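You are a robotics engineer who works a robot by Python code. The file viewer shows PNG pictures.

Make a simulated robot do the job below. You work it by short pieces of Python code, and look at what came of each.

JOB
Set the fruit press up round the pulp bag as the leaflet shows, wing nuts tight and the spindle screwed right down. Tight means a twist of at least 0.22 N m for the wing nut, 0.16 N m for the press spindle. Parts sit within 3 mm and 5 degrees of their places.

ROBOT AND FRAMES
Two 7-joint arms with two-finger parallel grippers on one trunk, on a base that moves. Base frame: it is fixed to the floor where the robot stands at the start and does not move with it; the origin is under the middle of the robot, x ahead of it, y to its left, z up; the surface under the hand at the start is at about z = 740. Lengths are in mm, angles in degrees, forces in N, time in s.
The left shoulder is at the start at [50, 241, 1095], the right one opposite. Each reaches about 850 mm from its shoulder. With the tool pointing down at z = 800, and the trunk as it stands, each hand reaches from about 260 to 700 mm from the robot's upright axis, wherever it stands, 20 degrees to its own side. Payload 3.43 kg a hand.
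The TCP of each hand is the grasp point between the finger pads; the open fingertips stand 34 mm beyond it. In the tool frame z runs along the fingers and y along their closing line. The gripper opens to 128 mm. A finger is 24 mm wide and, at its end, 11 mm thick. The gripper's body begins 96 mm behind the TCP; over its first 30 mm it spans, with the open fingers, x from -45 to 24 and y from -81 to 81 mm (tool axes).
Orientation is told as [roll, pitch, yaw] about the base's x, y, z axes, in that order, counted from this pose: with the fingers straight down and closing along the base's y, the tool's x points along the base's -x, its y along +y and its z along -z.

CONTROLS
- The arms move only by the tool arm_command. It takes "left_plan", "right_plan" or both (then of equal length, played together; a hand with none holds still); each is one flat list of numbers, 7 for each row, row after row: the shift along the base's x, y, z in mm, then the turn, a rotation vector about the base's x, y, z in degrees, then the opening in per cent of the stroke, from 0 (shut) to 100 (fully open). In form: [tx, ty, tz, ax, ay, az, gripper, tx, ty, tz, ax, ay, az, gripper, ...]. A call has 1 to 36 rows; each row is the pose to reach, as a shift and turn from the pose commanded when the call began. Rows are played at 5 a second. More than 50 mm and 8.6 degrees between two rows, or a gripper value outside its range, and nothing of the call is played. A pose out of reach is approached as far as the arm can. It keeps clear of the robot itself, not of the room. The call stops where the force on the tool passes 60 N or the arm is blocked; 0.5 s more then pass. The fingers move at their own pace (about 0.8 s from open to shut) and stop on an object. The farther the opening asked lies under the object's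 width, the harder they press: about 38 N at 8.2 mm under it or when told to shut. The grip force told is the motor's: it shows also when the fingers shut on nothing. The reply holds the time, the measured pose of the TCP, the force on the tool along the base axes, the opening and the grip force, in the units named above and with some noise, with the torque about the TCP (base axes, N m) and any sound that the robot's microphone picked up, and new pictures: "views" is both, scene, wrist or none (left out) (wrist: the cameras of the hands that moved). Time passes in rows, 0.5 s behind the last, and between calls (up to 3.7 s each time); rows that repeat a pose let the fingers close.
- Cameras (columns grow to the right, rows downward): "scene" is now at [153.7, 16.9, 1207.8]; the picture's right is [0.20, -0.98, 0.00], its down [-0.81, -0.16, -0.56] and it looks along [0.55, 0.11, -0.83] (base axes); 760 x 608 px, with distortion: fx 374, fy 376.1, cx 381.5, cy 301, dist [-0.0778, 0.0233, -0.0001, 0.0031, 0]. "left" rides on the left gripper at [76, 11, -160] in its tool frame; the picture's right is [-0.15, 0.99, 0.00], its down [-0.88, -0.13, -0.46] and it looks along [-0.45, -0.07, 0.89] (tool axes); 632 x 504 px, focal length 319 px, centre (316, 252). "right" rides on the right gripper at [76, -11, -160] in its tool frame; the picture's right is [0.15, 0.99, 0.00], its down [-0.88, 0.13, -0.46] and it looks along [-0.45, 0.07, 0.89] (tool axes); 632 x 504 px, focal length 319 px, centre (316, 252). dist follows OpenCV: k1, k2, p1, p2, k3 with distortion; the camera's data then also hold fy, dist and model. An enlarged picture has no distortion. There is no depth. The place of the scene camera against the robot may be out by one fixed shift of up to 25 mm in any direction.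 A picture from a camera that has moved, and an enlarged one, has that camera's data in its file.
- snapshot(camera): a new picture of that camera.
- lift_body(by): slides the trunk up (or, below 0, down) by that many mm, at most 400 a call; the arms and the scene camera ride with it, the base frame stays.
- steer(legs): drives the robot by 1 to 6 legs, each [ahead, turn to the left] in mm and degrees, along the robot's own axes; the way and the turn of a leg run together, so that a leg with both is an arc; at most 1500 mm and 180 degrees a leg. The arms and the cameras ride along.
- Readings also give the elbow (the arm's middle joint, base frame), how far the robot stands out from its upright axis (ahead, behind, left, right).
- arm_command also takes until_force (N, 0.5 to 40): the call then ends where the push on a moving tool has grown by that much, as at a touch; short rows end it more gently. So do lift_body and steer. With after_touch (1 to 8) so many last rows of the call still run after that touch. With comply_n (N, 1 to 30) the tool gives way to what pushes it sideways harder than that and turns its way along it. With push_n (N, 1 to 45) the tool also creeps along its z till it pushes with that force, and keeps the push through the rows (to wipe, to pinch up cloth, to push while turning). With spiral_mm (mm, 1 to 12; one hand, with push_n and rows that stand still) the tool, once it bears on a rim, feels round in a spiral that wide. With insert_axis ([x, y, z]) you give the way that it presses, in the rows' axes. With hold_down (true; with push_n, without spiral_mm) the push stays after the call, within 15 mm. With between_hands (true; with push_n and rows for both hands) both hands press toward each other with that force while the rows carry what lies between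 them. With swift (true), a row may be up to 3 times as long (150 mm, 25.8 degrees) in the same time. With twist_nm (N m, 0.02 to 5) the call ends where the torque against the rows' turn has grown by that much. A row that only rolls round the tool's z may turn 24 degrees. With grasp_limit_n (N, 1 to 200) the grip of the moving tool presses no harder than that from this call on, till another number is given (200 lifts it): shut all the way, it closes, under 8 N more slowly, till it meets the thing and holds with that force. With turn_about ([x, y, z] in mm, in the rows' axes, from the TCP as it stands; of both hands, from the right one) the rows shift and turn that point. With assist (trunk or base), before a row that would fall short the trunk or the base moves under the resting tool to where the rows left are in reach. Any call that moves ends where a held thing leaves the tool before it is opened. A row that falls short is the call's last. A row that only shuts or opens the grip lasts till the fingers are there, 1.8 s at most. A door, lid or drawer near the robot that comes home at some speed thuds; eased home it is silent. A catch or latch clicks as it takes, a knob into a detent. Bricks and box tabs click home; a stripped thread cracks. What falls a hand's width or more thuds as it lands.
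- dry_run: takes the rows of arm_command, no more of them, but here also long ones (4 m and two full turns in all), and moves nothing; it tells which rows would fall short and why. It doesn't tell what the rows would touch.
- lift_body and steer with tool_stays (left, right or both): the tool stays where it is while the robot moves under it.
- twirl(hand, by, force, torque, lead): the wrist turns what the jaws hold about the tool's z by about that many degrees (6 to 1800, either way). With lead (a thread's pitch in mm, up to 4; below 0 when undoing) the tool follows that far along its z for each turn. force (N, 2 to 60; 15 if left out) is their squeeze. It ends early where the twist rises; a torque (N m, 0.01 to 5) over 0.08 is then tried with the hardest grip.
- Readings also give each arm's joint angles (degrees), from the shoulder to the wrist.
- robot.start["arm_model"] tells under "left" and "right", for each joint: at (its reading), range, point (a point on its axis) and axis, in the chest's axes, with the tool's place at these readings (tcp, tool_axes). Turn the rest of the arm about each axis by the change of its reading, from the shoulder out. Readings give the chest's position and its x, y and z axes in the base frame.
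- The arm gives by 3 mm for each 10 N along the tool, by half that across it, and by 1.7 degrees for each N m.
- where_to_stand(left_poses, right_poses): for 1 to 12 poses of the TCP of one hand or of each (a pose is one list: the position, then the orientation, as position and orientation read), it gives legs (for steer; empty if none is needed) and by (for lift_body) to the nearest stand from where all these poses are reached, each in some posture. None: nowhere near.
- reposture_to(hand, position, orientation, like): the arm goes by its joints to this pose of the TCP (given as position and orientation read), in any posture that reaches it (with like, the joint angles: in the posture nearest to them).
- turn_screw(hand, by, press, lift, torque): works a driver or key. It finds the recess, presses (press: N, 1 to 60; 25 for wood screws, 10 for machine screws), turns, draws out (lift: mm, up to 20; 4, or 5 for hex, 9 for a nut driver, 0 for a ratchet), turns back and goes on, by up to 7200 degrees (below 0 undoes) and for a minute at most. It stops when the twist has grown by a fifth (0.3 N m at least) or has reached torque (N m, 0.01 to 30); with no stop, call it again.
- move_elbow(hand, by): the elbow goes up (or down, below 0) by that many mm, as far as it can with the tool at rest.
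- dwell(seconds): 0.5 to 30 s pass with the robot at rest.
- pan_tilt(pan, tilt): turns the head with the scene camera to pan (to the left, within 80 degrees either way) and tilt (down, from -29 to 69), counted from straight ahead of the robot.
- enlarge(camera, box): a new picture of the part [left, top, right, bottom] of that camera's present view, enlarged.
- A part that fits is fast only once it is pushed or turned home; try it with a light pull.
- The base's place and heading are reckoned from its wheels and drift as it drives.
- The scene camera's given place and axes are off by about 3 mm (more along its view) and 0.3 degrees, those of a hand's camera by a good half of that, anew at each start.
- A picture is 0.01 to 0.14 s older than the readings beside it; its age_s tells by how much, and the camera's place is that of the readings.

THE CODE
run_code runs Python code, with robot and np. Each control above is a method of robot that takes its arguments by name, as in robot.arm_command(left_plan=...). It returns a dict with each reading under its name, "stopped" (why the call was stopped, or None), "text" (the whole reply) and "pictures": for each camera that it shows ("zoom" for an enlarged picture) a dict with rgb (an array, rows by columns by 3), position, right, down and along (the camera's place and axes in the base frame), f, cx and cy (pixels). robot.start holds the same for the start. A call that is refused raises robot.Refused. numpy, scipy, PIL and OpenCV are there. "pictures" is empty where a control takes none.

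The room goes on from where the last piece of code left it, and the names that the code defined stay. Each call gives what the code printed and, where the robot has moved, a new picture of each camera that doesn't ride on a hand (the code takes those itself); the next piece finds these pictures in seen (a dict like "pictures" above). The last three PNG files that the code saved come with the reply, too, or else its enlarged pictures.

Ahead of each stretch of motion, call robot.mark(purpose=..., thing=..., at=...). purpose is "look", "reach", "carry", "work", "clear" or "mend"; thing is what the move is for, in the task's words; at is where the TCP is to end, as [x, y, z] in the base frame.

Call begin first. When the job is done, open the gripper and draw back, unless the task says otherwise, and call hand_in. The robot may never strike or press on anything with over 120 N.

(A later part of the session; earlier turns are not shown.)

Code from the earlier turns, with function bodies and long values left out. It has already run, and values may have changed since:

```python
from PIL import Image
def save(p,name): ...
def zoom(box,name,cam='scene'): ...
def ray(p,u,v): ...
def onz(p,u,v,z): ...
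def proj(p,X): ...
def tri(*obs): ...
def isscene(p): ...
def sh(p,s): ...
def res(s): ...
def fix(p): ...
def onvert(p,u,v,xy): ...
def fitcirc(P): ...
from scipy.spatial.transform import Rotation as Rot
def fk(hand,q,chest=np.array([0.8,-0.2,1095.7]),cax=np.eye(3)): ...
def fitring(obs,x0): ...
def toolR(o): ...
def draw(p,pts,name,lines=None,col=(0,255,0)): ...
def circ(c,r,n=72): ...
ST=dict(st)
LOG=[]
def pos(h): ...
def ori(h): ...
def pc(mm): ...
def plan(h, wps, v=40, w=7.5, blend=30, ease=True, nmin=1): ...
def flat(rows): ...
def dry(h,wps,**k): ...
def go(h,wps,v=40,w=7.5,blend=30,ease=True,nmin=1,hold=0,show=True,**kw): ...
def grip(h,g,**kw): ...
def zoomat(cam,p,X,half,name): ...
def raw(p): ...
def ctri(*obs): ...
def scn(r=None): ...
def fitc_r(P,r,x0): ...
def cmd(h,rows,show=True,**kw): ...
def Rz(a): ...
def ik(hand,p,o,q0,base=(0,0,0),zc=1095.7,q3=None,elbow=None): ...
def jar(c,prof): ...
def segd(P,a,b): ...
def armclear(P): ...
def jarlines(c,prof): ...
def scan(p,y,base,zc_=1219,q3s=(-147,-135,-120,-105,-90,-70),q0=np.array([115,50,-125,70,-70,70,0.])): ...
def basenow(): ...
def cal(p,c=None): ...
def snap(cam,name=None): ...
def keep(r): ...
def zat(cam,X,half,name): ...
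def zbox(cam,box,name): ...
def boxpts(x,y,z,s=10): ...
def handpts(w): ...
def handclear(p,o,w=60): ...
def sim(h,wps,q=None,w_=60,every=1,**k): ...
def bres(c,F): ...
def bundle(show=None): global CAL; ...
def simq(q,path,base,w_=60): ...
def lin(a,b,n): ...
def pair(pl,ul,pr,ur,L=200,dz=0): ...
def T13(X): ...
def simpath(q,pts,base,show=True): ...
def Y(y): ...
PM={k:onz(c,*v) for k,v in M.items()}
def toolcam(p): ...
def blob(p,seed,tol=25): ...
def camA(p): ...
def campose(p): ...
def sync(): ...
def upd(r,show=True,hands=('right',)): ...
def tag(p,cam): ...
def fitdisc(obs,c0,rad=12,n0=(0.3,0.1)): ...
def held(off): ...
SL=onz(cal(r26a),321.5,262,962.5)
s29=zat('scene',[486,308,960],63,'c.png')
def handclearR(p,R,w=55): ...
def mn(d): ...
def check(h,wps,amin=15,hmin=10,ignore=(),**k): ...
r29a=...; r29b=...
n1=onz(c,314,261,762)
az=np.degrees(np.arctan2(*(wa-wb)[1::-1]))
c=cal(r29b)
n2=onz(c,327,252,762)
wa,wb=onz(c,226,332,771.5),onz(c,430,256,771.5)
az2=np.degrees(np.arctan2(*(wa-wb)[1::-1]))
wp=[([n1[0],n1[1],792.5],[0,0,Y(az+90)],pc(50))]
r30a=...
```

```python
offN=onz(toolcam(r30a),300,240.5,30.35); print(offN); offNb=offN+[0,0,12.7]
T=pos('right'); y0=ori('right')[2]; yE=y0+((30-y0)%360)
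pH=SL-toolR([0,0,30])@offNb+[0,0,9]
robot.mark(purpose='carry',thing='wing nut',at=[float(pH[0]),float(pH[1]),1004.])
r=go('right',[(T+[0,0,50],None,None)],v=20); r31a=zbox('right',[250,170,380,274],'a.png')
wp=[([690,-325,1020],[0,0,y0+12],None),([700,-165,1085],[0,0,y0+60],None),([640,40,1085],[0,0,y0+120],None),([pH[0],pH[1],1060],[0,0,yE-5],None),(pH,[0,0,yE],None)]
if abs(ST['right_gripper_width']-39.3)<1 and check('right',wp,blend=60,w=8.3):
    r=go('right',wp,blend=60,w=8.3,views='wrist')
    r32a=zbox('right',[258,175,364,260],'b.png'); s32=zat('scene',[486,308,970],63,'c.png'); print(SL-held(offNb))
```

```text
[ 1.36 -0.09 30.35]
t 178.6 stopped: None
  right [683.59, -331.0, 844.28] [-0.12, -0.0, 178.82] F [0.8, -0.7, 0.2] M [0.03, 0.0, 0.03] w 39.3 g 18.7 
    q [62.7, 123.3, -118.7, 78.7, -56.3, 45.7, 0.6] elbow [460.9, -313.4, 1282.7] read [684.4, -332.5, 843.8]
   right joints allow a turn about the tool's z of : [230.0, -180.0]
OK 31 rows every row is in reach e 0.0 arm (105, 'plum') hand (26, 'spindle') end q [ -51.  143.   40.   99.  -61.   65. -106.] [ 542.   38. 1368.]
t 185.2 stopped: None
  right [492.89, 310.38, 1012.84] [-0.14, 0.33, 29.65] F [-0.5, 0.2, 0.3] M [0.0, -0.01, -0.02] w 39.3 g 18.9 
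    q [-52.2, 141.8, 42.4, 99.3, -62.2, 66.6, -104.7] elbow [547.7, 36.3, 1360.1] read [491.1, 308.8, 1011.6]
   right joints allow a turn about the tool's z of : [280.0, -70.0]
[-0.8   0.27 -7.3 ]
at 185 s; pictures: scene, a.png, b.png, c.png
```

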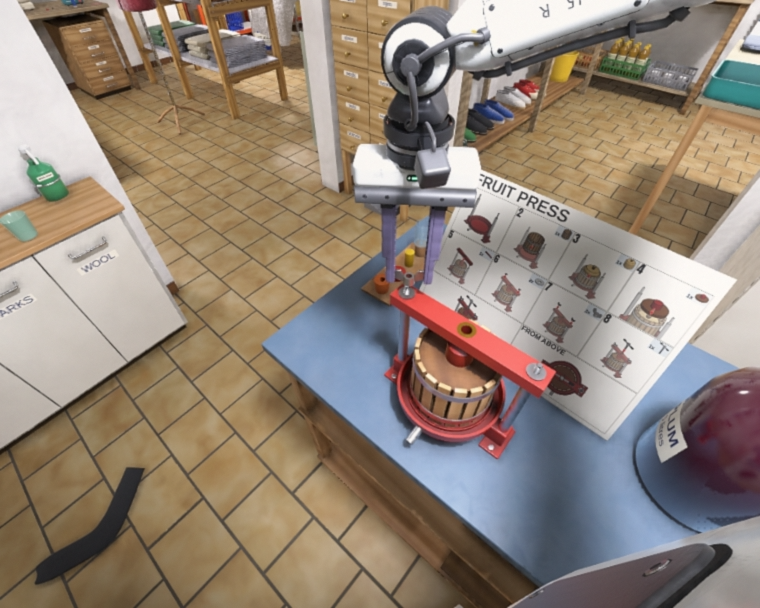

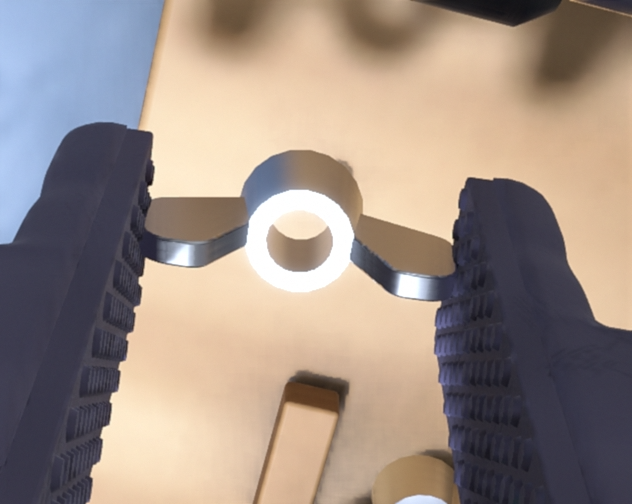

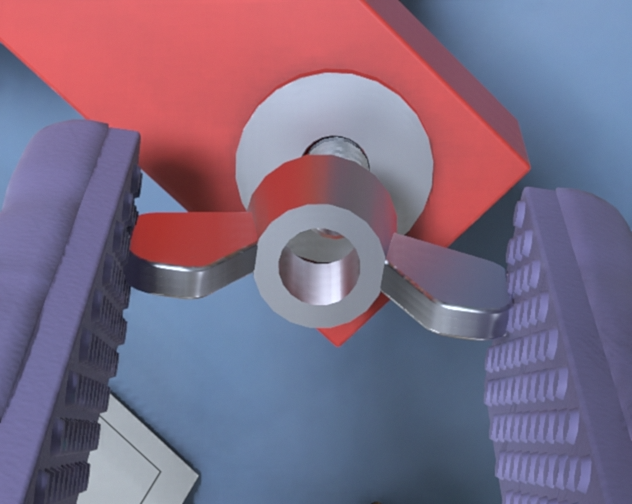

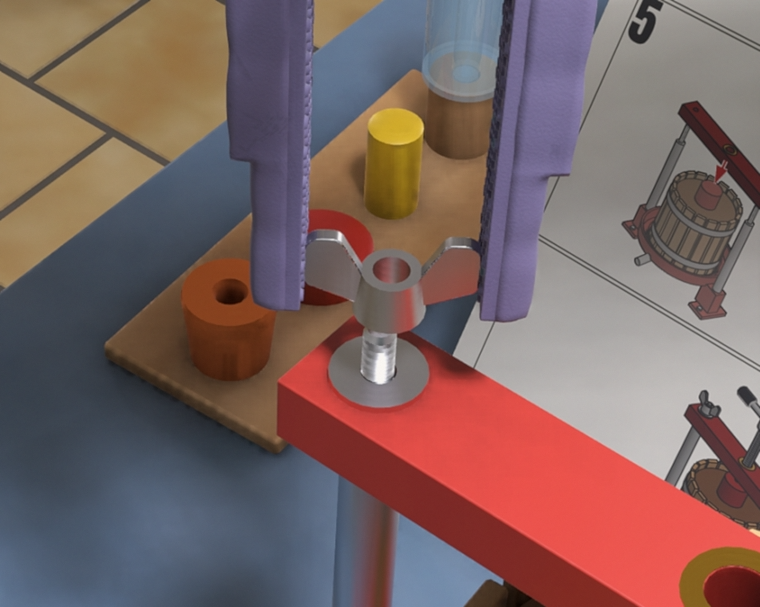

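```python
T=pos('right'); zt=T[2]-30.35
c=cal(r32a); nw=onz(c,319,266,zt); ww=onz(c,335,165,947.3); sw=onz(c,327,207,962.5); print('wrist',nw,ww,sw,ww-nw,sw-nw)
c=cal(s32); ns=onz(c,391.5,270.5,zt); ws=onz(c,378.5,369,947.3); ss=onz(cal(s29),378.5,299.5,962.5); print('scene',ns,ws,ss,ws-ns,ss-ns,onz(cal(s29),378,340,947.3))
print(ctri((r32a,335,165),(s32,378.5,369))[0]-ctri((r32a,319,266),(s32,391.5,270.5))[0])
```

```text
wrist [491.84 309.48 982.49] [491.22 310.84 947.3 ] [491.79 310.25 962.5 ] [ -0.62   1.36 -35.19] [ -0.05   0.77 -19.99]
scene [486.32 306.47 982.49] [487.6  308.92 947.3 ] [485.75 308.75 962.5 ] [  1.28   2.45 -35.19] [ -0.57   2.27 -19.99] [487.16 308.98 947.3 ]
[ -1.95   0.58 -32.14]
at 185 s; pictures: none, as the robot has not moved
```

```python
r=cmd('right',[[-0.5,1.2,-2,0,0,0,0],[-0.65,1.7,-4,0,0,0,0]])
r33a=zbox('right',[258,175,364,260],'b.png'); s33=zat('scene',[486,308,970],63,'c.png')
Image.fromarray(s33['rgb']).crop((290,210,490,420)).resize((800,840),Image.LANCZOS).save('c.png')
```

```text
t 186.0 stopped: None
  right [493.14, 309.74, 1008.76] [-0.07, 0.32, 30.1] F [0.8, 0.0, 0.6] M [0.0, 0.01, -0.01] w 39.3 g 18.5 
    q [-52.5, 141.8, 42.3, 99.3, -62.5, 66.2, -105.1] elbow [548.1, 38.9, 1358.6] read [490.5, 309.2, 1009.5]
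   right joints allow a turn about the tool's z of : [280.0, -70.0]
at 186 s; pictures: scene, b.png, c.png
```

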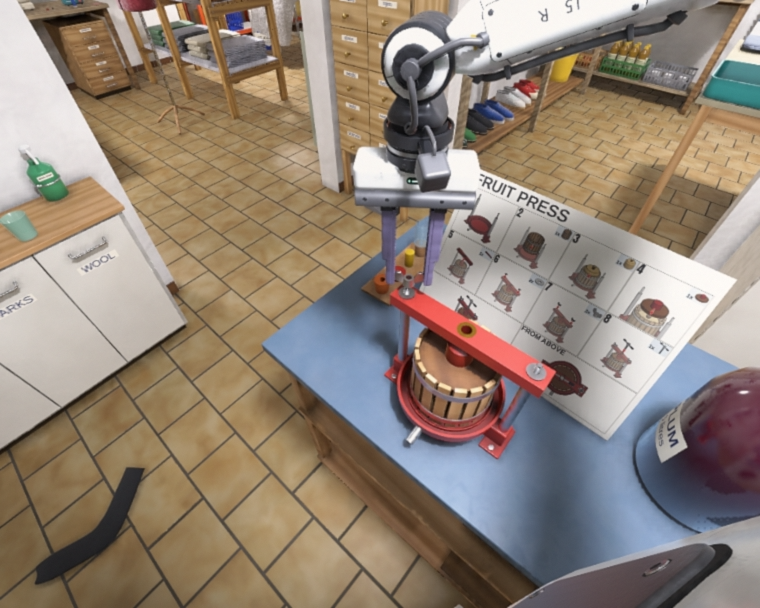

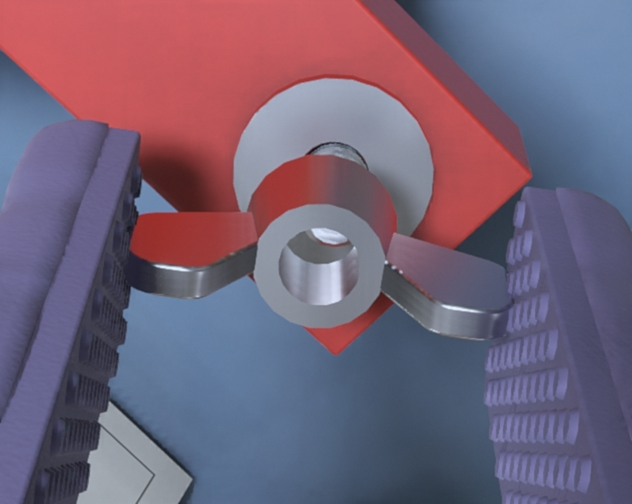

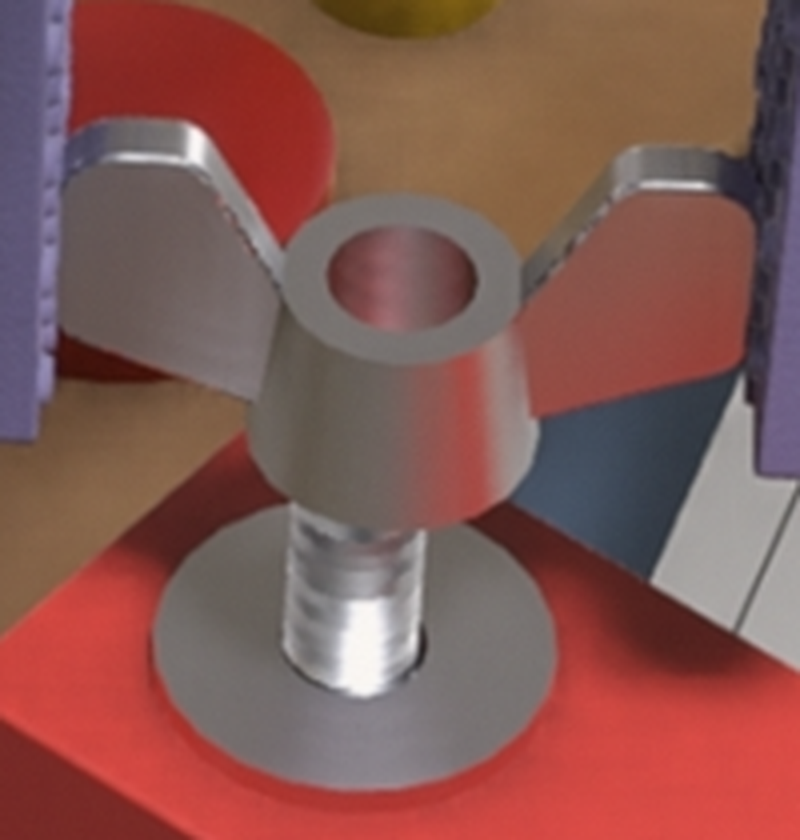

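```python
T=pos('right'); zb=T[2]-43.05
c=cal(r33a); print(c['position'],onz(c,331,220,962.5)-onz(c,323,226,zb),onz(c,333,170,947.3)-onz(c,319,266,zb+12.7))
c=cal(s33); print(c['position'],onz(c,290+362/4,210+460/4,962.5)-onz(c,290+393.5/4,210+425/4,zb),onz(c,290+354/4,210+645/4,947.3)-onz(c,290+403/4,210+279/4,zb+12.7))
ax=[np.array([onz(c,290+352/4,210+645/4,947.3)+[0,0,z] for z in (-80,45)])]
im=draw(c,None,'c.png',ax); Image.fromarray(im).crop((290,210,490,600)).resize((500,975),Image.LANCZOS).save('c.png')
Image.fromarray(r33a['rgb']).crop((220,60,450,340)).resize((805,980),Image.LANCZOS).save('b.png')
```

```text
[ 434.25  266.37 1165.46] [-0.2   0.95 -3.21] [ -1.06   0.79 -31.11]
[ 163.52  128.81 1339.17] [-0.7   1.56 -3.21] [ -0.36   1.47 -31.11]
at 186 s; pictures: c.png, b.png
```

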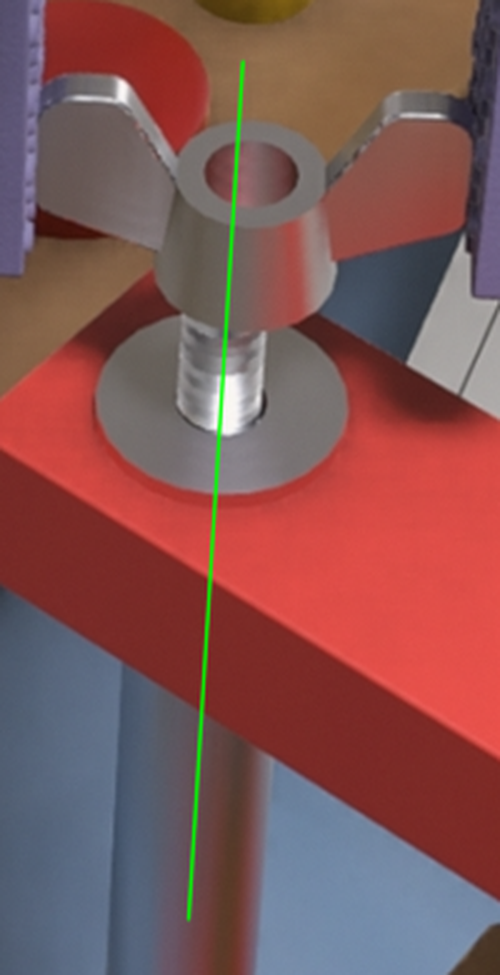

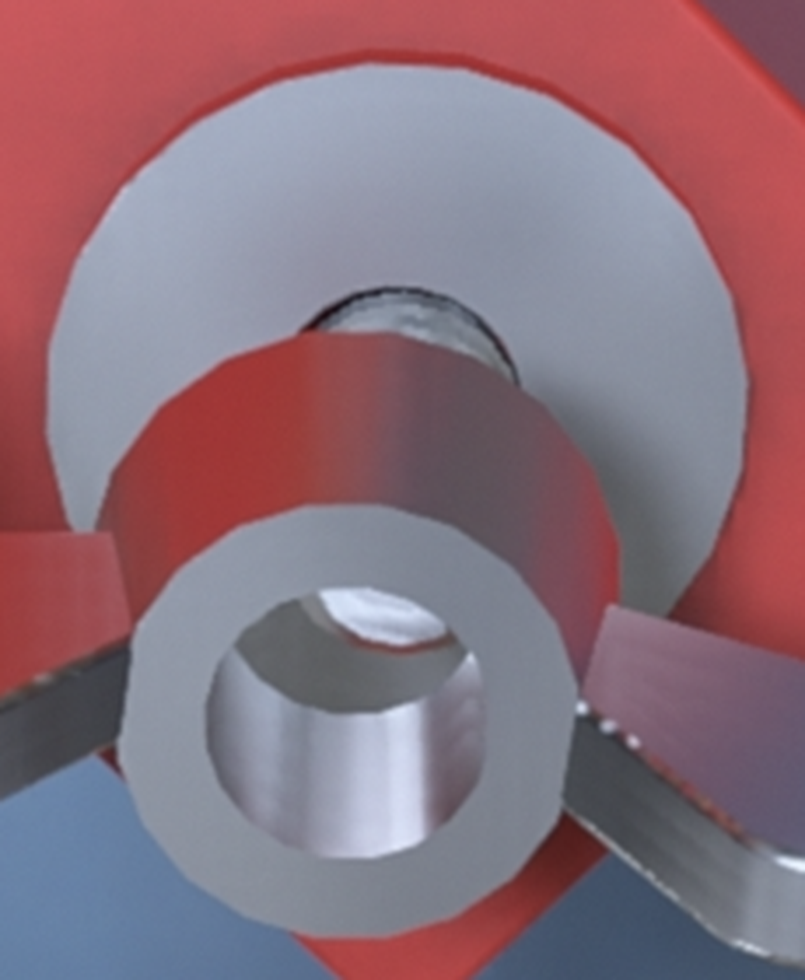

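```python
r=cmd('right',[[-0.7,1.3,-z,0,0,0,0] for z in (0.5,1.5,2.7,4,5.3,6.6,8,9.3,10.6)],until_force=3.5)
r34a=zbox('right',[258,175,364,260],'b.png'); s34=zat('scene',[486,308,970],63,'c.png')
def crop(p,box,name,k=4): Image.fromarray(p['rgb']).crop(box).resize(((box[2]-box[0])*k,(box[3]-box[1])*k),Image.LANCZOS).save(name)
crop(s34,(280,220,480,420),'c.png')
```

```text
t 188.0 stopped: stopped in row 8 (right hand): the force on the tool changed by as much as was asked; the commanded pose now lies on the row's line, as far along as the tool got
  right [491.56, 311.45, 1004.33] [-0.2, 0.33, 30.04] F [-0.3, 0.2, 0.6] M [-0.04, -0.05, 0.0] w 39.3 g 18.5 
    q [-53.2, 142.4, 42.2, 99.1, -62.7, 65.5, -104.8] elbow [547.0, 41.3, 1359.5] read [490.6, 311.4, 1003.7]
   right joints allow a turn about the tool's z of : [280.0, -70.0]
at 188 s; pictures: scene, b.png, c.png
```

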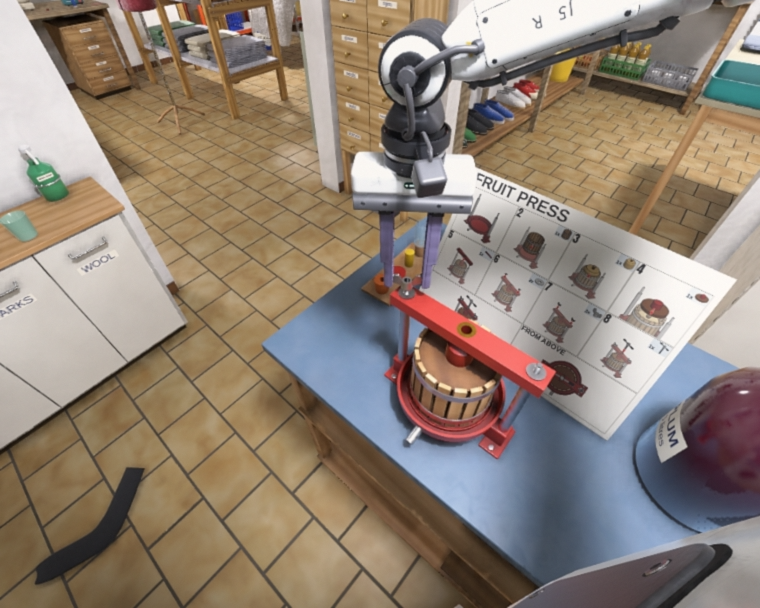

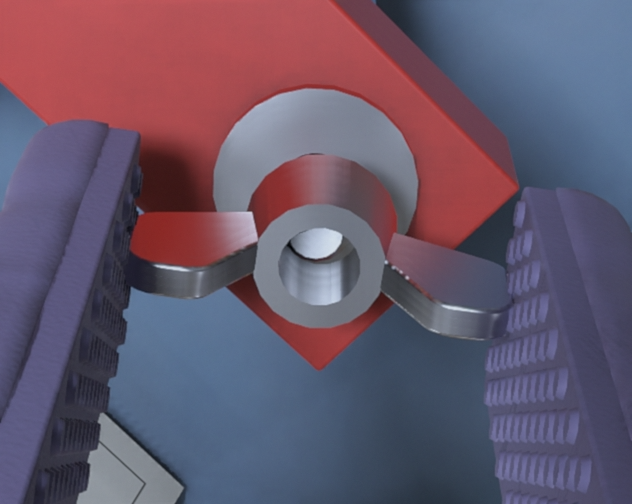

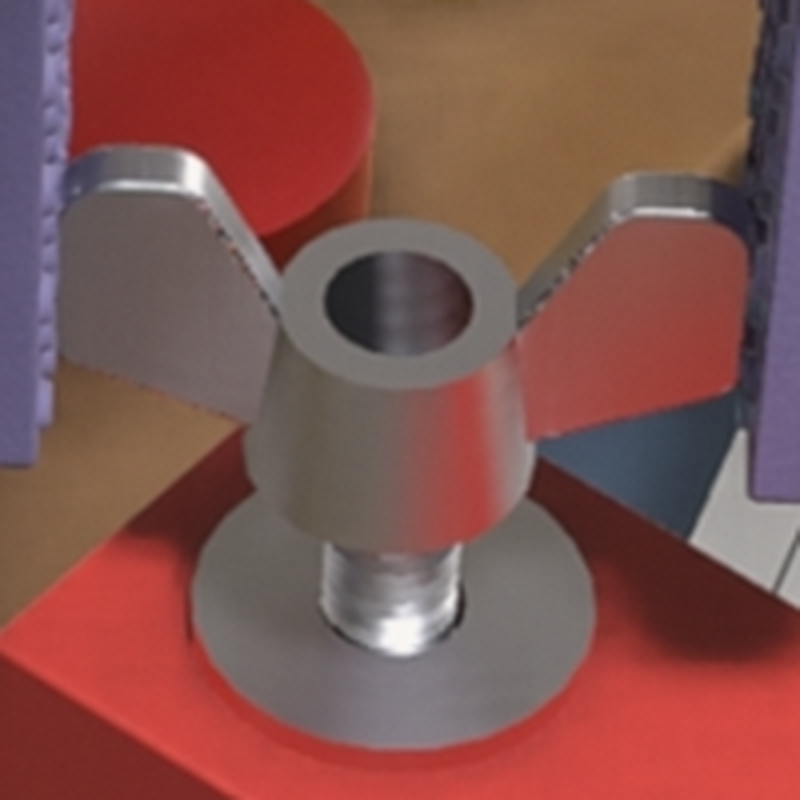

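```python
robot.mark(purpose='work',thing='wing nut',at=[491,310,990])
ab=toolR(ori('right'))@offNb
rows=[[0.3,-0.5,0,0,0,-8.4*i,0] for i in range(0,33)]
print(robot.dry_run(right_plan=flat(rows))['text'])
r=cmd('right',rows,push_n=4,twist_nm=0.2,turn_about=[float(x) for x in ab],views='wrist')
r35a=zbox('right',[258,175,364,260],'b.png'); s35=zat('scene',[486,308,970],63,'c.png')
```

```text
every row is in reach
t 195.0 stopped: None
  right [489.48, 312.35, 995.92] [-0.0, 0.36, 121.06] F [0.1, -1.5, 2.6] M [-0.04, 0.0, 0.01] w 39.3 g 18.7 
    q [-49.3, 147.8, 33.5, 99.5, -56.4, 58.6, 161.4] elbow [527.1, 53.6, 1380.3] read [489.0, 311.8, 994.7]
   right joints allow a turn about the tool's z of : [10.0, -340.0]
at 195 s; pictures: scene, b.png, c.png
```

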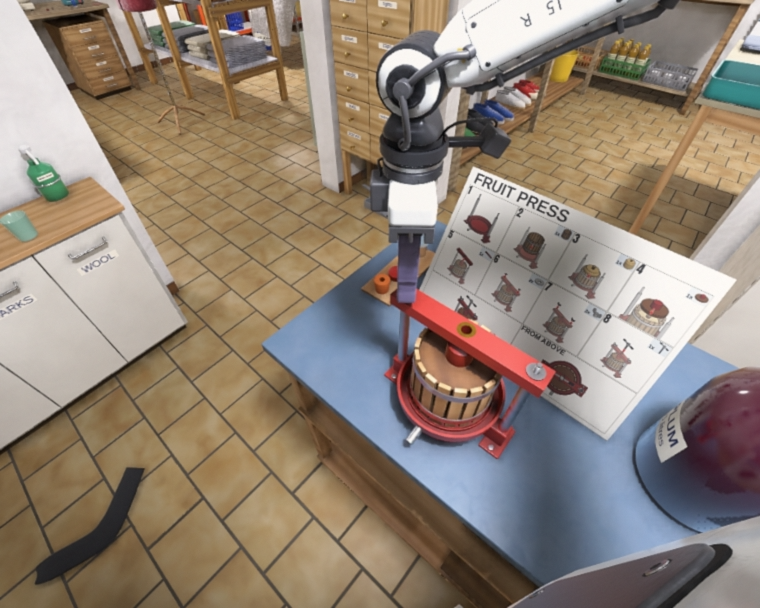

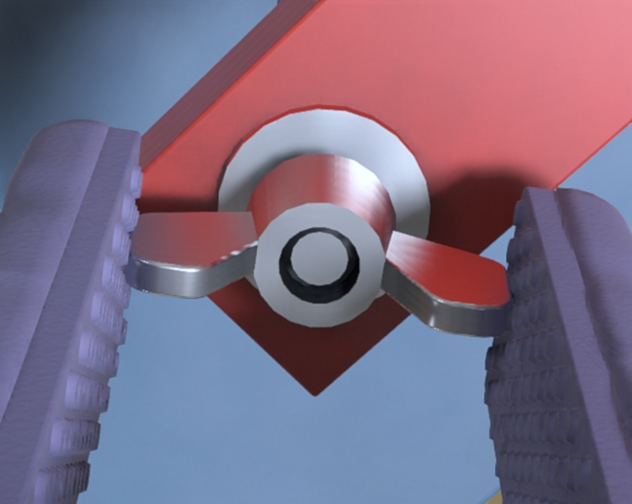

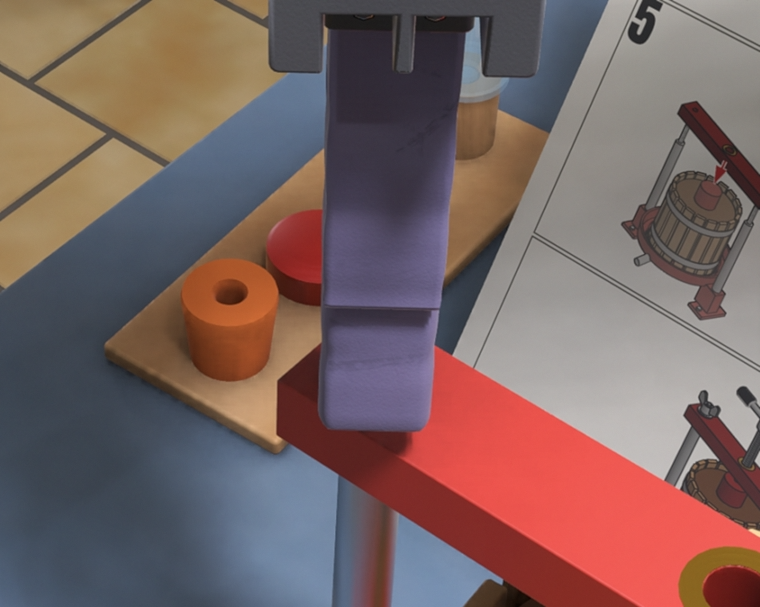

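```python
def ramp(total,step):
    n=int(np.ceil(abs(total)/step))
    while True:
        sp=np.minimum(1,np.minimum((np.arange(n)+1)/1.8,(n-np.arange(n))/1.8))
        if sp.sum()*step>=abs(total): break
        n+=1
    return np.cumsum(sp)/sp.sum()*total
def rollrows(total,step,g,shift=(0,0,0)):
    z=toolR(ori('right'))[:,2]
    return [[*shift,*(z*a),g] for a in ramp(total,step)]
def regrip(opening,shift,lim,back=180):
    g=pc(opening); z=toolR(ori('right'))[:,2]
    rows=[[0,0,0,0,0,0,g],[*shift,0,0,0,g]]+rollrows(-back,23.5,g,shift)+[[*shift,*(-z*back),0]]
    return cmd('right',rows,show=False,grasp_limit_n=lim)
def brief(r): print(r['t'],r['stopped'],pos('right'),ori('right'),'F',ST['right_contact_force'],'M',ST['right_wrist_torque'],'w',ST['right_gripper_width'],'g',ST['right_grasp_force'],'q7',ST['right_joint angles'][6],{k:v for k,v in r.items() if 'sound' in k or 'hear' in k})
o_=onz(toolcam(r35a),319.5,264.5,30.35); d=toolR(ori('right'))@np.r_[o_[:2],0]; print(o_,d)
r=regrip(50,(d[0],d[1],0.3),12); brief(r)
r36a=zbox('right',[258,175,364,260],'a.png')
if abs(ST['right_gripper_width']-39.8)<1.5:
    r=cmd('right',rollrows(180,20,0),show=False,twist_nm=0.15); brief(r)
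    r36b=zbox('right',[258,175,364,260],'b.png')
```

```text
[ 1.36 -0.16 30.35] [ 0.84 -1.08  0.01]
199.4 None [490.38 311.71 993.99] [  0.17  -0.56 -58.93] F [0.5, -1.0, 0.2] M [0.04, -0.02, 0.0] w 39.4 g 10.4 q7 -11.8 {}
201.9 None [490.46 310.45 993.69] [ -0.27   0.73 121.05] F [0.1, -0.9, 0.8] M [-0.04, -0.01, 0.08] w 39.4 g 10.6 q7 163.7 {}
at 202 s; pictures: scene, a.png, b.png
```

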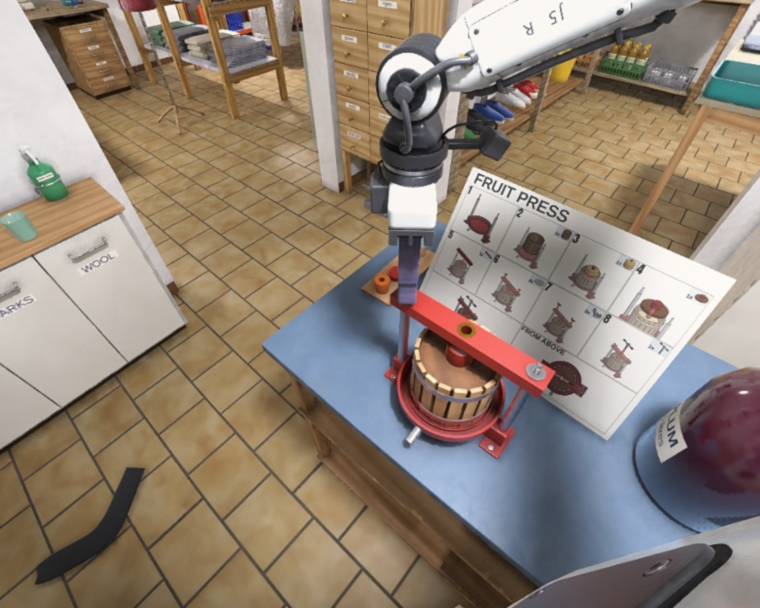

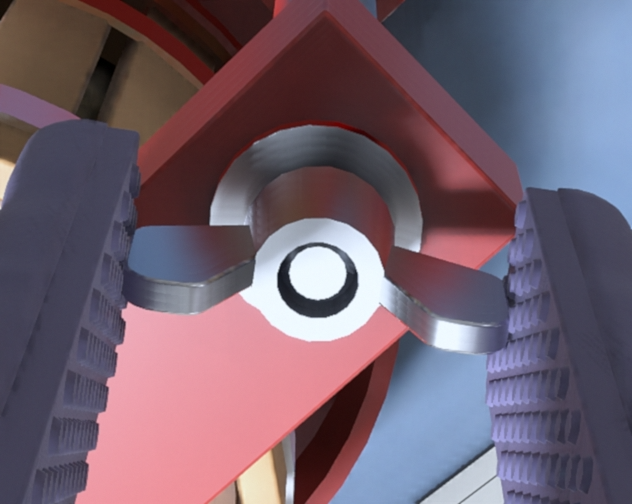

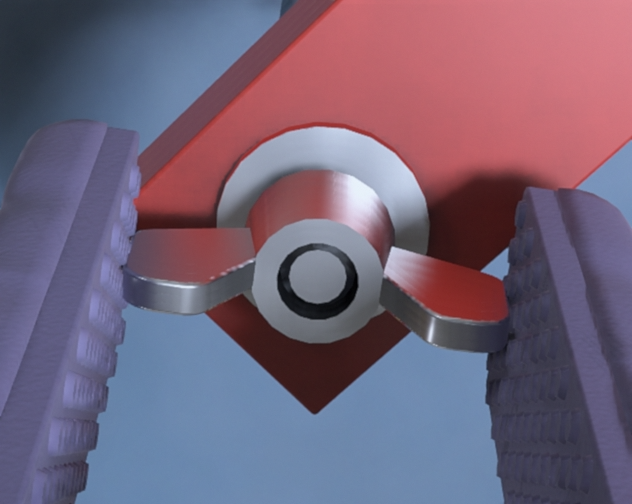

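```python
def rollrows(total,step,g,shift=(0,0,0),pre=None):
    out=[];prev=np.zeros(3)
    for a in ramp(total,step):
        rv=np.array([0,0,-a])
        if pre is not None:
            x=(Rot.from_rotvec(rv,degrees=True)*Rot.from_rotvec(pre,degrees=True)).as_rotvec(degrees=True); n=np.linalg.norm(x); alt=x*(1-360/n)
            rv=x if np.linalg.norm(x-rv)<np.linalg.norm(alt-rv) else alt
        out.append([*shift,*rv,g])
    return out
def tiltfix(th=0.35):
    z=toolR(ori('right'))[:,2]; c=np.degrees(np.cross(z,[0,0,-1.])); return c if np.linalg.norm(c)>th else np.zeros(3)
def regrip(opening,shift,lim,back=180):
    g=pc(opening); c=tiltfix()
    rr=rollrows(-back,23.5,g,shift,c)
    rows=[[0,0,0,0,0,0,g],[*shift,*c,g]]+rr+[rr[-1][:6]+[0]]
    return cmd('right',rows,show=False,grasp_limit_n=lim)
def stroke(shift=(0,0,-0.6),step=20,tw=0.15,lim=12):
    r=regrip(50,shift,lim); brief(r)
    if r['stopped'] or abs(ST['right_gripper_width']-39.6)>1.5: return False
    r=cmd('right',rollrows(180,step,0),show=False,twist_nm=tw); brief(r)
    return not r['stopped']
for i in range(3):
    ok=stroke()
    if not ok: break
r37=zbox('right',[258,175,364,260],'b.png')
```

```text
206.0 None [490.69 310.25 993.34] [ -0.08  -0.27 -58.81] F [0.3, 0.6, 1.2] M [0.0, 0.02, 0.04] w 39.4 g 9.6 q7 -11.8 {}
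208.9 None [491.58 309.69 992.38] [  0.03  -0.28 121.24] F [0.0, 0.4, -1.8] M [0.05, -0.03, -0.04] w 39.4 g 9.9 q7 162.1 {}
213.8 None [490.8  310.07 994.92] [  0.15  -0.29 -58.87] F [-0.1, -0.7, 2.0] M [-0.02, 0.03, 0.02] w 39.3 g 10.4 q7 -11.7 {}
216.2 None [491.19 312.08 993.43] [  0.11  -0.3  120.82] F [-1.9, -2.3, 2.6] M [-0.05, 0.04, 0.0] w 39.3 g 10.8 q7 163.6 {}
220.7 None [490.84 310.56 992.94] [ -0.03  -0.19 -58.75] F [-1.7, -1.0, 0.1] M [-0.01, 0.08, -0.02] w 39.5 g 10.4 q7 -12.4 {}
223.1 None [489.59 308.9  993.67] [  0.07   0.19 121.01] F [1.3, -3.1, 0.3] M [-0.05, -0.04, 0.02] w 39.5 g 10.0 q7 163.6 {}
at 223 s; pictures: scene, b.png
```

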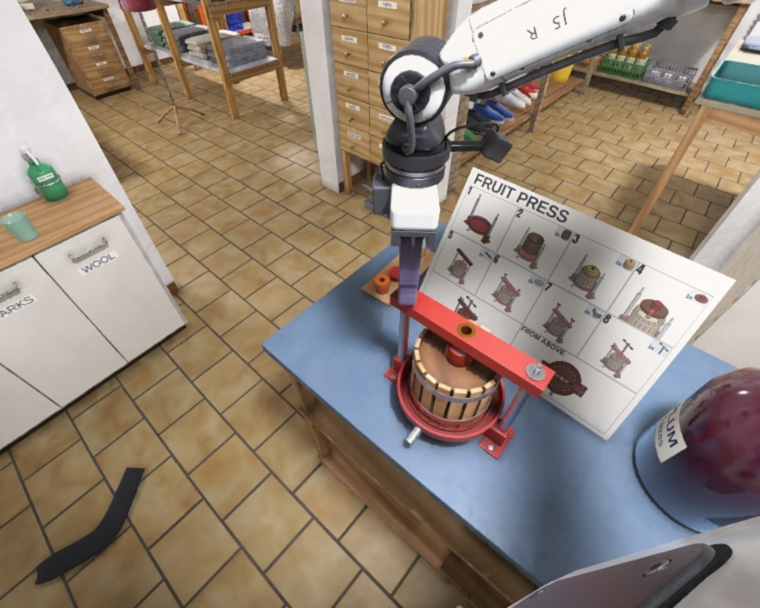

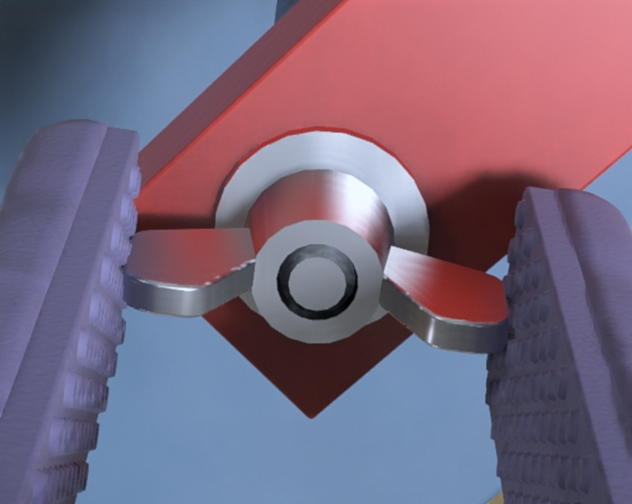

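```python
for i in range(2):
    ok=stroke(shift=(0,-0.3 if i==0 else 0,-0.6),step=15,tw=0.13)
    if not ok: break
r37=zbox('right',[258,175,364,260],'b.png')
```

```text
227.6 None [489.1  311.43 991.58] [ -0.11  -0.22 -58.66] F [-0.6, 0.6, 0.5] M [0.01, -0.03, -0.05] w 39.5 g 10.1 q7 -12.5 {}
230.6 None [491.03 309.98 991.21] [ -0.11   0.13 120.93] F [0.8, -2.7, -0.3] M [-0.03, -0.04, 0.01] w 39.5 g 10.1 q7 164.0 {}
234.7 None [489.65 310.66 990.19] [ -0.36   0.03 -59.05] F [-0.6, 0.5, 0.0] M [0.01, 0.01, 0.0] w 39.5 g 10.4 q7 -12.2 {}
237.7 None [489.88 310.38 991.11] [ -0.24   0.11 120.96] F [1.9, -1.3, -1.6] M [-0.04, -0.04, 0.0] w 39.5 g 10.4 q7 164.1 {}
at 238 s; pictures: scene, b.png
```

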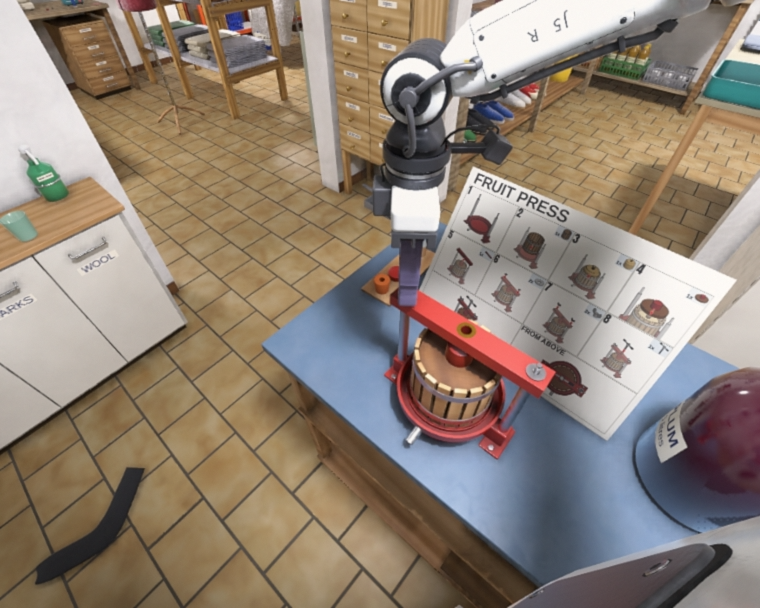

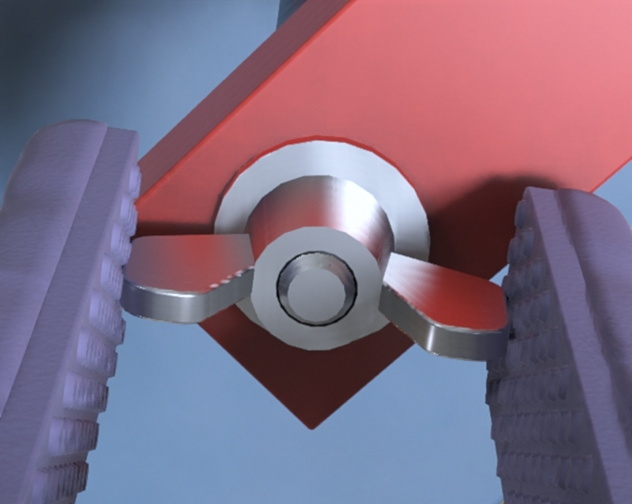

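```python
for i in range(3):
    ok=stroke(shift=(0,0,-0.3),step=7.5,tw=0.13,lim=16)
    if not ok: break
print(LOG[-1]['text'][-330:])
r37=zbox('right',[258,175,364,260],'b.png'); s37=zat('scene',[486,308,960],63,'c.png')
```

```text
241.6 None [490.38 310.4  991.81] [  0.21  -0.2  -58.72] F [0.3, 0.6, 0.0] M [0.03, 0.03, -0.02] w 39.2 g 13.5 q7 -12.0 {}
245.8 stopped in row 18 (right hand): the torque grew by the amount asked; the commanded pose is now the measured one [490.68 309.1  991.5 ] [  0.23  -0.11 177.05] F [-0.1, -0.9, 0.8] M [-0.04, -0.01, -0.12] w 39.1 g 13.2 q7 108.3 {}
 6.3, 62.5]
stands out: [543.0, 280.0, 549.0, 490.0]
chest position: [54.2, 6.1, 1219.0]
chest axes: [[0.4662, 0.8847, 0.0001], [-0.8847, 0.4662, 0.0], [0.0, -0.0001, 1.0]]
head pan, tilt: [-27.9, 48.0]
stops so far: 1
stopped in row 18 (right hand): the torque grew by the amount asked; the commanded pose is now the measured one
at 246 s; pictures: scene, b.png, c.png
```

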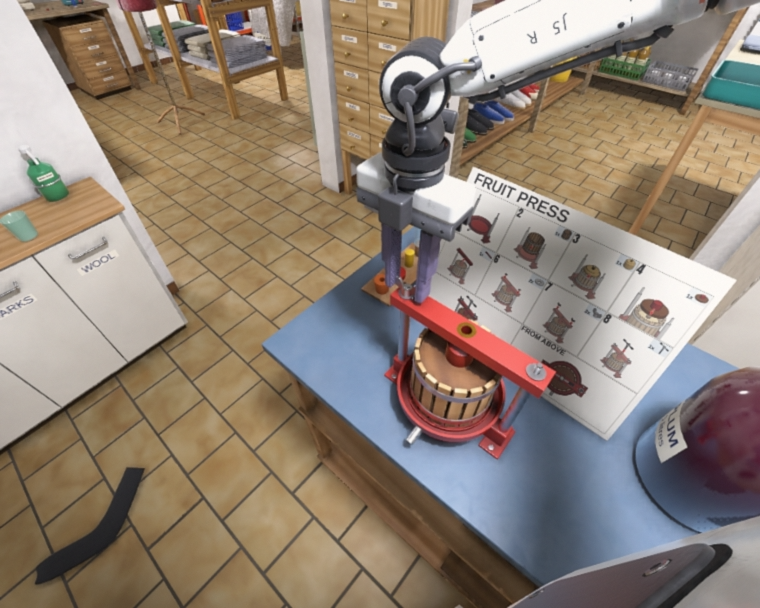

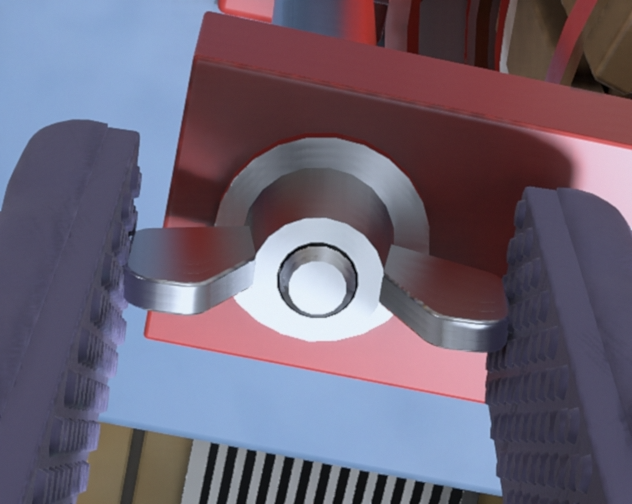

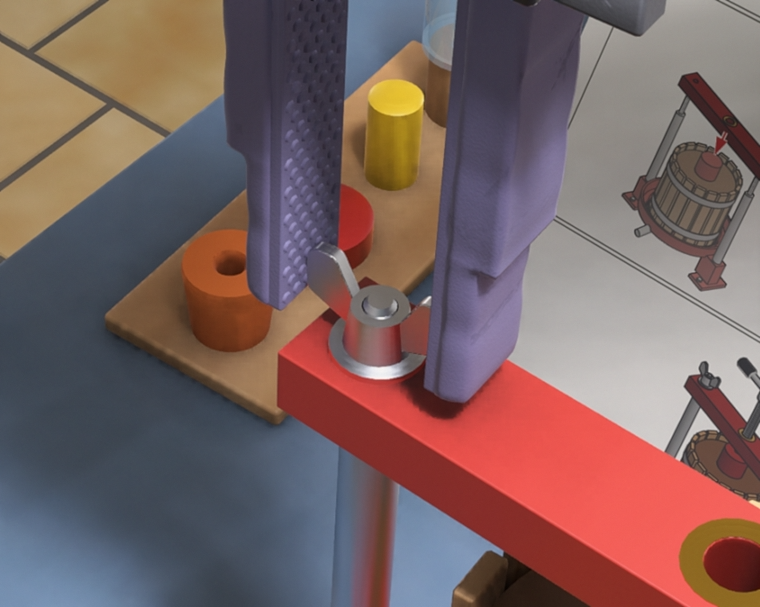

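```python
def tight(step,lim=None,tw=0.7):
    n=max(1,int(np.ceil(step/1.5))); kw={'grasp_limit_n':lim} if lim else {}
    r=cmd('right',([[0,0,0,0,0,0,0]] if lim else [])+[[0,0,0,0,0,-step*(i+1)/n,0] for i in range(n)],show=False,twist_nm=tw,**kw); brief(r)
    ex={k:v for k,v in r.items() if k not in robot.start and not k.startswith(('stops so','right joints','left_mean','right_mean'))}
    if ex: print(ex)
    return ST['right_wrist_torque'][2],r
m,r=tight(3,30)
for i in range(3):
    if m>0.27 or r['stopped']: break
    m,r=tight(3)
r37=zbox('right',[258,175,364,260],'b.png')
```

```text
246.8 None [490.04 309.87 990.15] [  0.23  -0.08 174.99] F [0.9, -3.4, 0.6] M [0.07, 0.03, 0.14] w 39.0 g 29.2 q7 110.3 {}
247.4 None [490.6  310.18 991.04] [  0.24  -0.07 172.35] F [0.9, -1.0, 2.1] M [0.02, 0.03, 0.17] w 39.0 g 29.0 q7 112.7 {}
248.0 None [491.06 310.21 991.08] [  0.29  -0.09 169.06] F [0.8, -1.4, 2.9] M [-0.09, 0.0, 0.22] w 39.0 g 29.4 q7 115.7 {}
248.6 None [490.65 309.81 990.95] [  0.29   0.08 166.22] F [2.2, -0.6, 0.9] M [-0.08, -0.02, 0.25] w 39.0 g 29.2 q7 119.2 {}
at 249 s; pictures: scene, b.png
```

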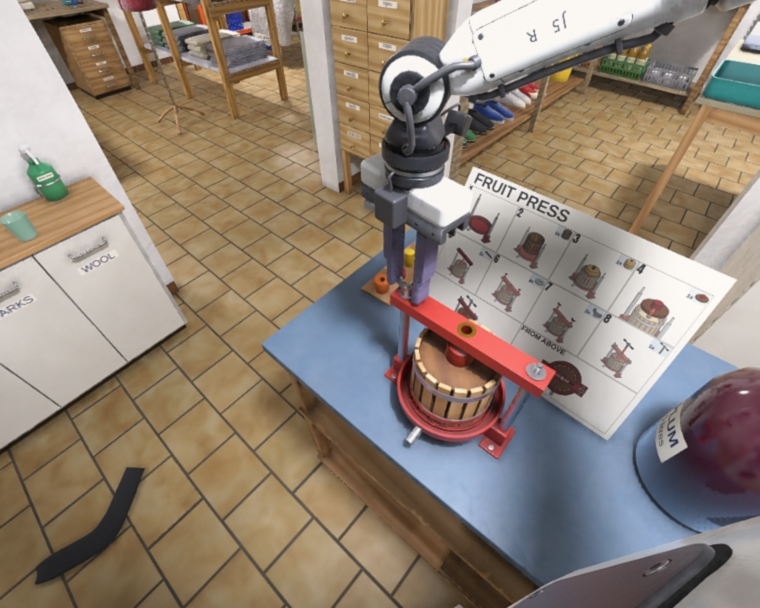

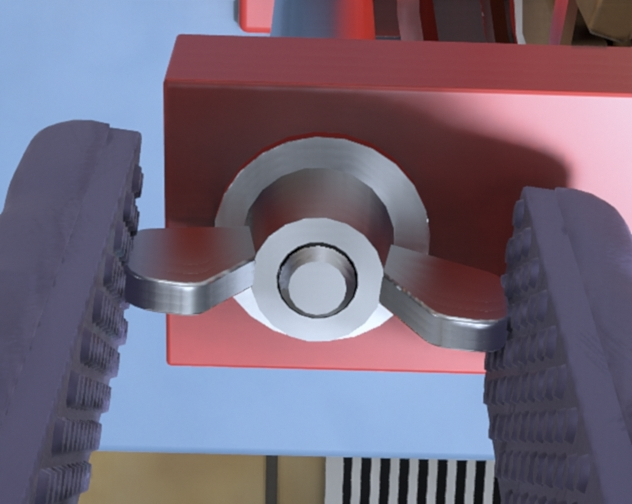

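```python
m,r=tight(9)
r37=zbox('right',[258,175,364,260],'b.png')
# plan for the second nut
n2=np.array([613.3,-361.8,762.]); base,zc_=basenow()
for pt in (0,-6,-9,-12,-15,-18):
    o=[0,pt,211.4]; p=n2+[0,0,3]-toolR(o)[:,2]*27.5
    q,P,e=ik('right',p,o,np.array([84,128,-133,76,-70,46,-30.]),base,zc_)
    print(pt,p,round(e),q.round(),armclear(P)['apple'],handclear(p,o,50))
```

```text
250.0 None [490.1  310.77 990.84] [  0.35   0.02 157.48] F [-1.2, -3.9, -0.2] M [0.03, -0.02, 0.38] w 39.0 g 28.9 q7 128.1 {}
0 [ 613.3 -361.8  792.5] 0 [  79.  134. -131.   85.  -73.   43.  -29.] 22 {'plum': 30, 'apple': 2, 'leaf': 204, 'spindle': 50}
-6 [ 615.75 -360.3   792.35] 0 [  77.  129. -131.   82.  -73.   48.  -25.] 40 {'plum': 26, 'apple': 3, 'leaf': 192, 'spindle': 38}
-9 [ 616.97 -359.56  792.16] 0 [  77.  126. -131.   81.  -73.   50.  -24.] 49 {'plum': 24, 'apple': 3, 'leaf': 187, 'spindle': 32}
-12 [ 618.18 -358.82  791.9 ] 0 [  77.  123. -131.   79.  -72.   53.  -23.] 58 {'plum': 23, 'apple': 8, 'leaf': 183, 'spindle': 25}
-15 [ 619.38 -358.09  791.56] 0 [  77.  121. -132.   77.  -72.   55.  -22.] 66 {'plum': 21, 'apple': 15, 'leaf': 181, 'spindle': 18}
-18 [ 620.55 -357.37  791.15] 0 [  77.  118. -133.   75.  -72.   58.  -22.] 73 {'plum': 21, 'apple': 17, 'leaf': 180, 'spindle': 12}
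at 250 s; pictures: scene, b.png
```

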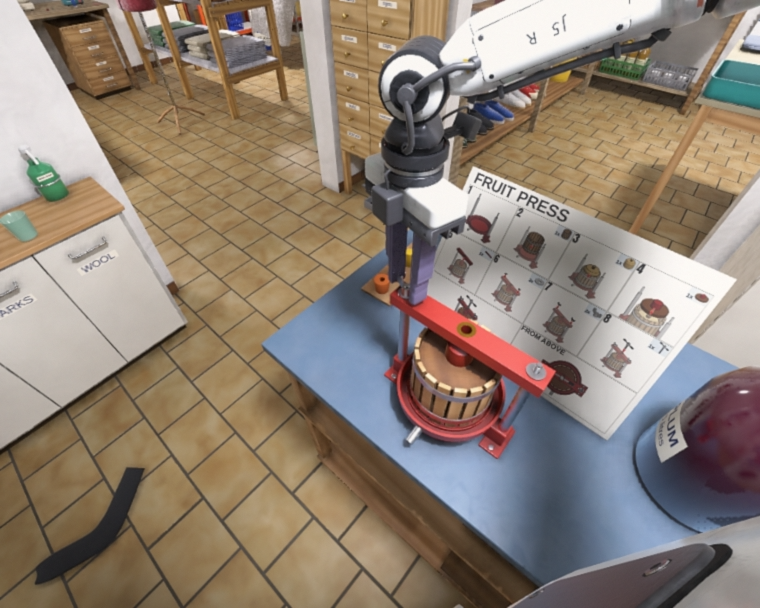

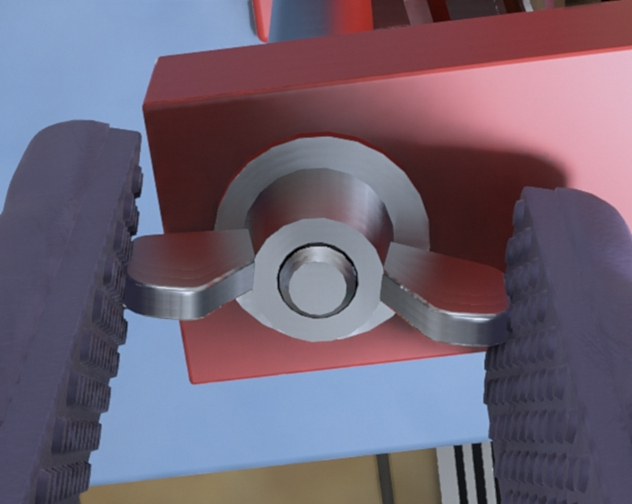

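```python
def handpts(w):
    return np.vstack([boxpts((-13,13),(-w/2-19,w/2+19),(-96,0)),boxpts((-12,12),(-w/2-11,w/2+11),(0,36)),boxpts((-28,28),(-69,69),(-165,-96),7),boxpts((-47,-24),(-22,22),(-165,-96),7),boxpts((30,115),(-38,16),(-205,-148))]+[circ([0,0,z],46,24) for z in np.arange(-285,-160,12)])
for pt in (-8,-11,-14):
    o=[0,pt,211.4]; p=n2+[0,0,3]-toolR(o)[:,2]*28.5; print(pt,p,handclear(p,o,50))
oN=np.array([0,-12,211.4]); pN=n2+[0,0,3]-toolR(oN)[:,2]*28.5
robot.mark(purpose='clear',thing='wing nut',at=[492,305,1065])
r=grip('right',pc(54))
T=pos('right'); axn=-toolR(oN)[:,2]
wp=[(T+[0,0,85],None,None),([670,70,1090],[0,0,Y(176)],None),([705,-165,1075],[0,-4,Y(194)],None),([650,-340,1010],[0,-12,Y(211.4)],None),(pN+axn*36,None,None)]
sim('right',wp,blend=60,every=3); ok=check('right',wp,blend=60)
```

```text
-8 [ 616.69 -359.73  793.22] {'plum': 33, 'apple': 9, 'leaf': 188, 'spindle': 38}
-11 [ 617.94 -358.97  792.98] {'plum': 32, 'apple': 13, 'leaf': 184, 'spindle': 31}
-14 [ 619.19 -358.21  792.65] {'plum': 31, 'apple': 17, 'leaf': 181, 'spindle': 25}
t 250.7 stopped: None
  right [489.1, 311.57, 991.58] [0.34, -0.01, 156.61] F [0.1, -0.9, 0.6] M [0.01, 0.03, -0.01] w 53.9 g 0.1 
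    q [-54.2, 143.1, 40.9, 99.3, -63.1, 63.4, 129.1] elbow [548.8, 46.8, 1355.0] read [490.2, 311.3, 990.5]
   right_mean force : [0.01, -1.15, -0.06]
   right joints allow a turn about the tool's z of : [40.0, -300.0]
[ 489.  312. 1007.    0.   -0.  157.] e 0 [-53 143  42  99 -62  65 128] [ 545   42 1361] ('plum', 221) ('leaf', 205)
[ 523.  266. 1079.    0.   -0.  160.] e 0 [-41 133  42 102 -60  77 119] [ 555  -26 1374] ('plum', 206) ('leaf', 207)
[ 592.  174. 1084.    0.   -0.  168.] e 0 [-29 113  35 106 -70  88 103] [ 575 -126 1324] ('plum', 149) ('leaf', 141)
[ 658.   78. 1088.    0.   -0.  175.] e 0 [-17  90  37 103 -85 109  81] [ 573 -192 1224] ('plum', 61) ('leaf', 74)
[ 685.  -33. 1083.    0.   -2.  184.] e 3 [-66  74  91 102 -90 115  55] [ 532 -257 1192] ('plum', 58) ('leaf', 42)
[ 699. -148. 1074.    0.   -4.  193.] e 22 [-66  60  95  99 -97 115  26] [ 476 -307 1162] ('plum', 72) ('leaf', 53)
[ 676. -256. 1041.    0.   -8.  203.] e 30 [ -66   47   96   96 -105  115   -2] [ 419 -336 1139] ('apple', 65) ('plum', 50)
[ 646. -340.  975.    0.  -12.  211.] e 7 [ -66   42   91   88 -114  115  -24] [ 392 -344 1129] ('apple', 59) ('apple', 55)
[ 630. -352.  864.    0.  -12.  211.] e 0 [ -60   36   76   84 -119  103  -27] [ 371 -337 1094] ('apple', 8) ('apple', 28)
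[ 625. -355.  828.    0.  -12.  211.] e 0 [ -58   35   71   82 -121   98  -28] [ 367 -333 1082] ('apple', -12) ('apple', 23)
27 rows: right hand would fall short: row 14, 15, 16, 17, 18, 19, 20, 21, 22 (row 14: joint 1, 6 at its end (1 is at the shoulder); short by 41.0 mm and 3.0 degrees; another posture of the arm reaches the last pose; with assist the robot looks for a place from which the rows are in reach)
NOT OK 27 rows right hand would fall short: row 14, 15, 16, 17, 18, 19, 20, 21, 22 (row 14: joint 1, 6 at its end (1 is at the shoulder); short by 41.0 mm and 3.0 degrees; another posture of the arm reaches the last pose; with assist the robot looks for a place from which the rows are in reach) e 29.6 arm (-12, 'apple') hand (23, 'apple') end q [ -58.   35.   71.   82. -121.   98.  -28.] [ 367. -333. 1082.]
at 251 s; pictures: scene
```

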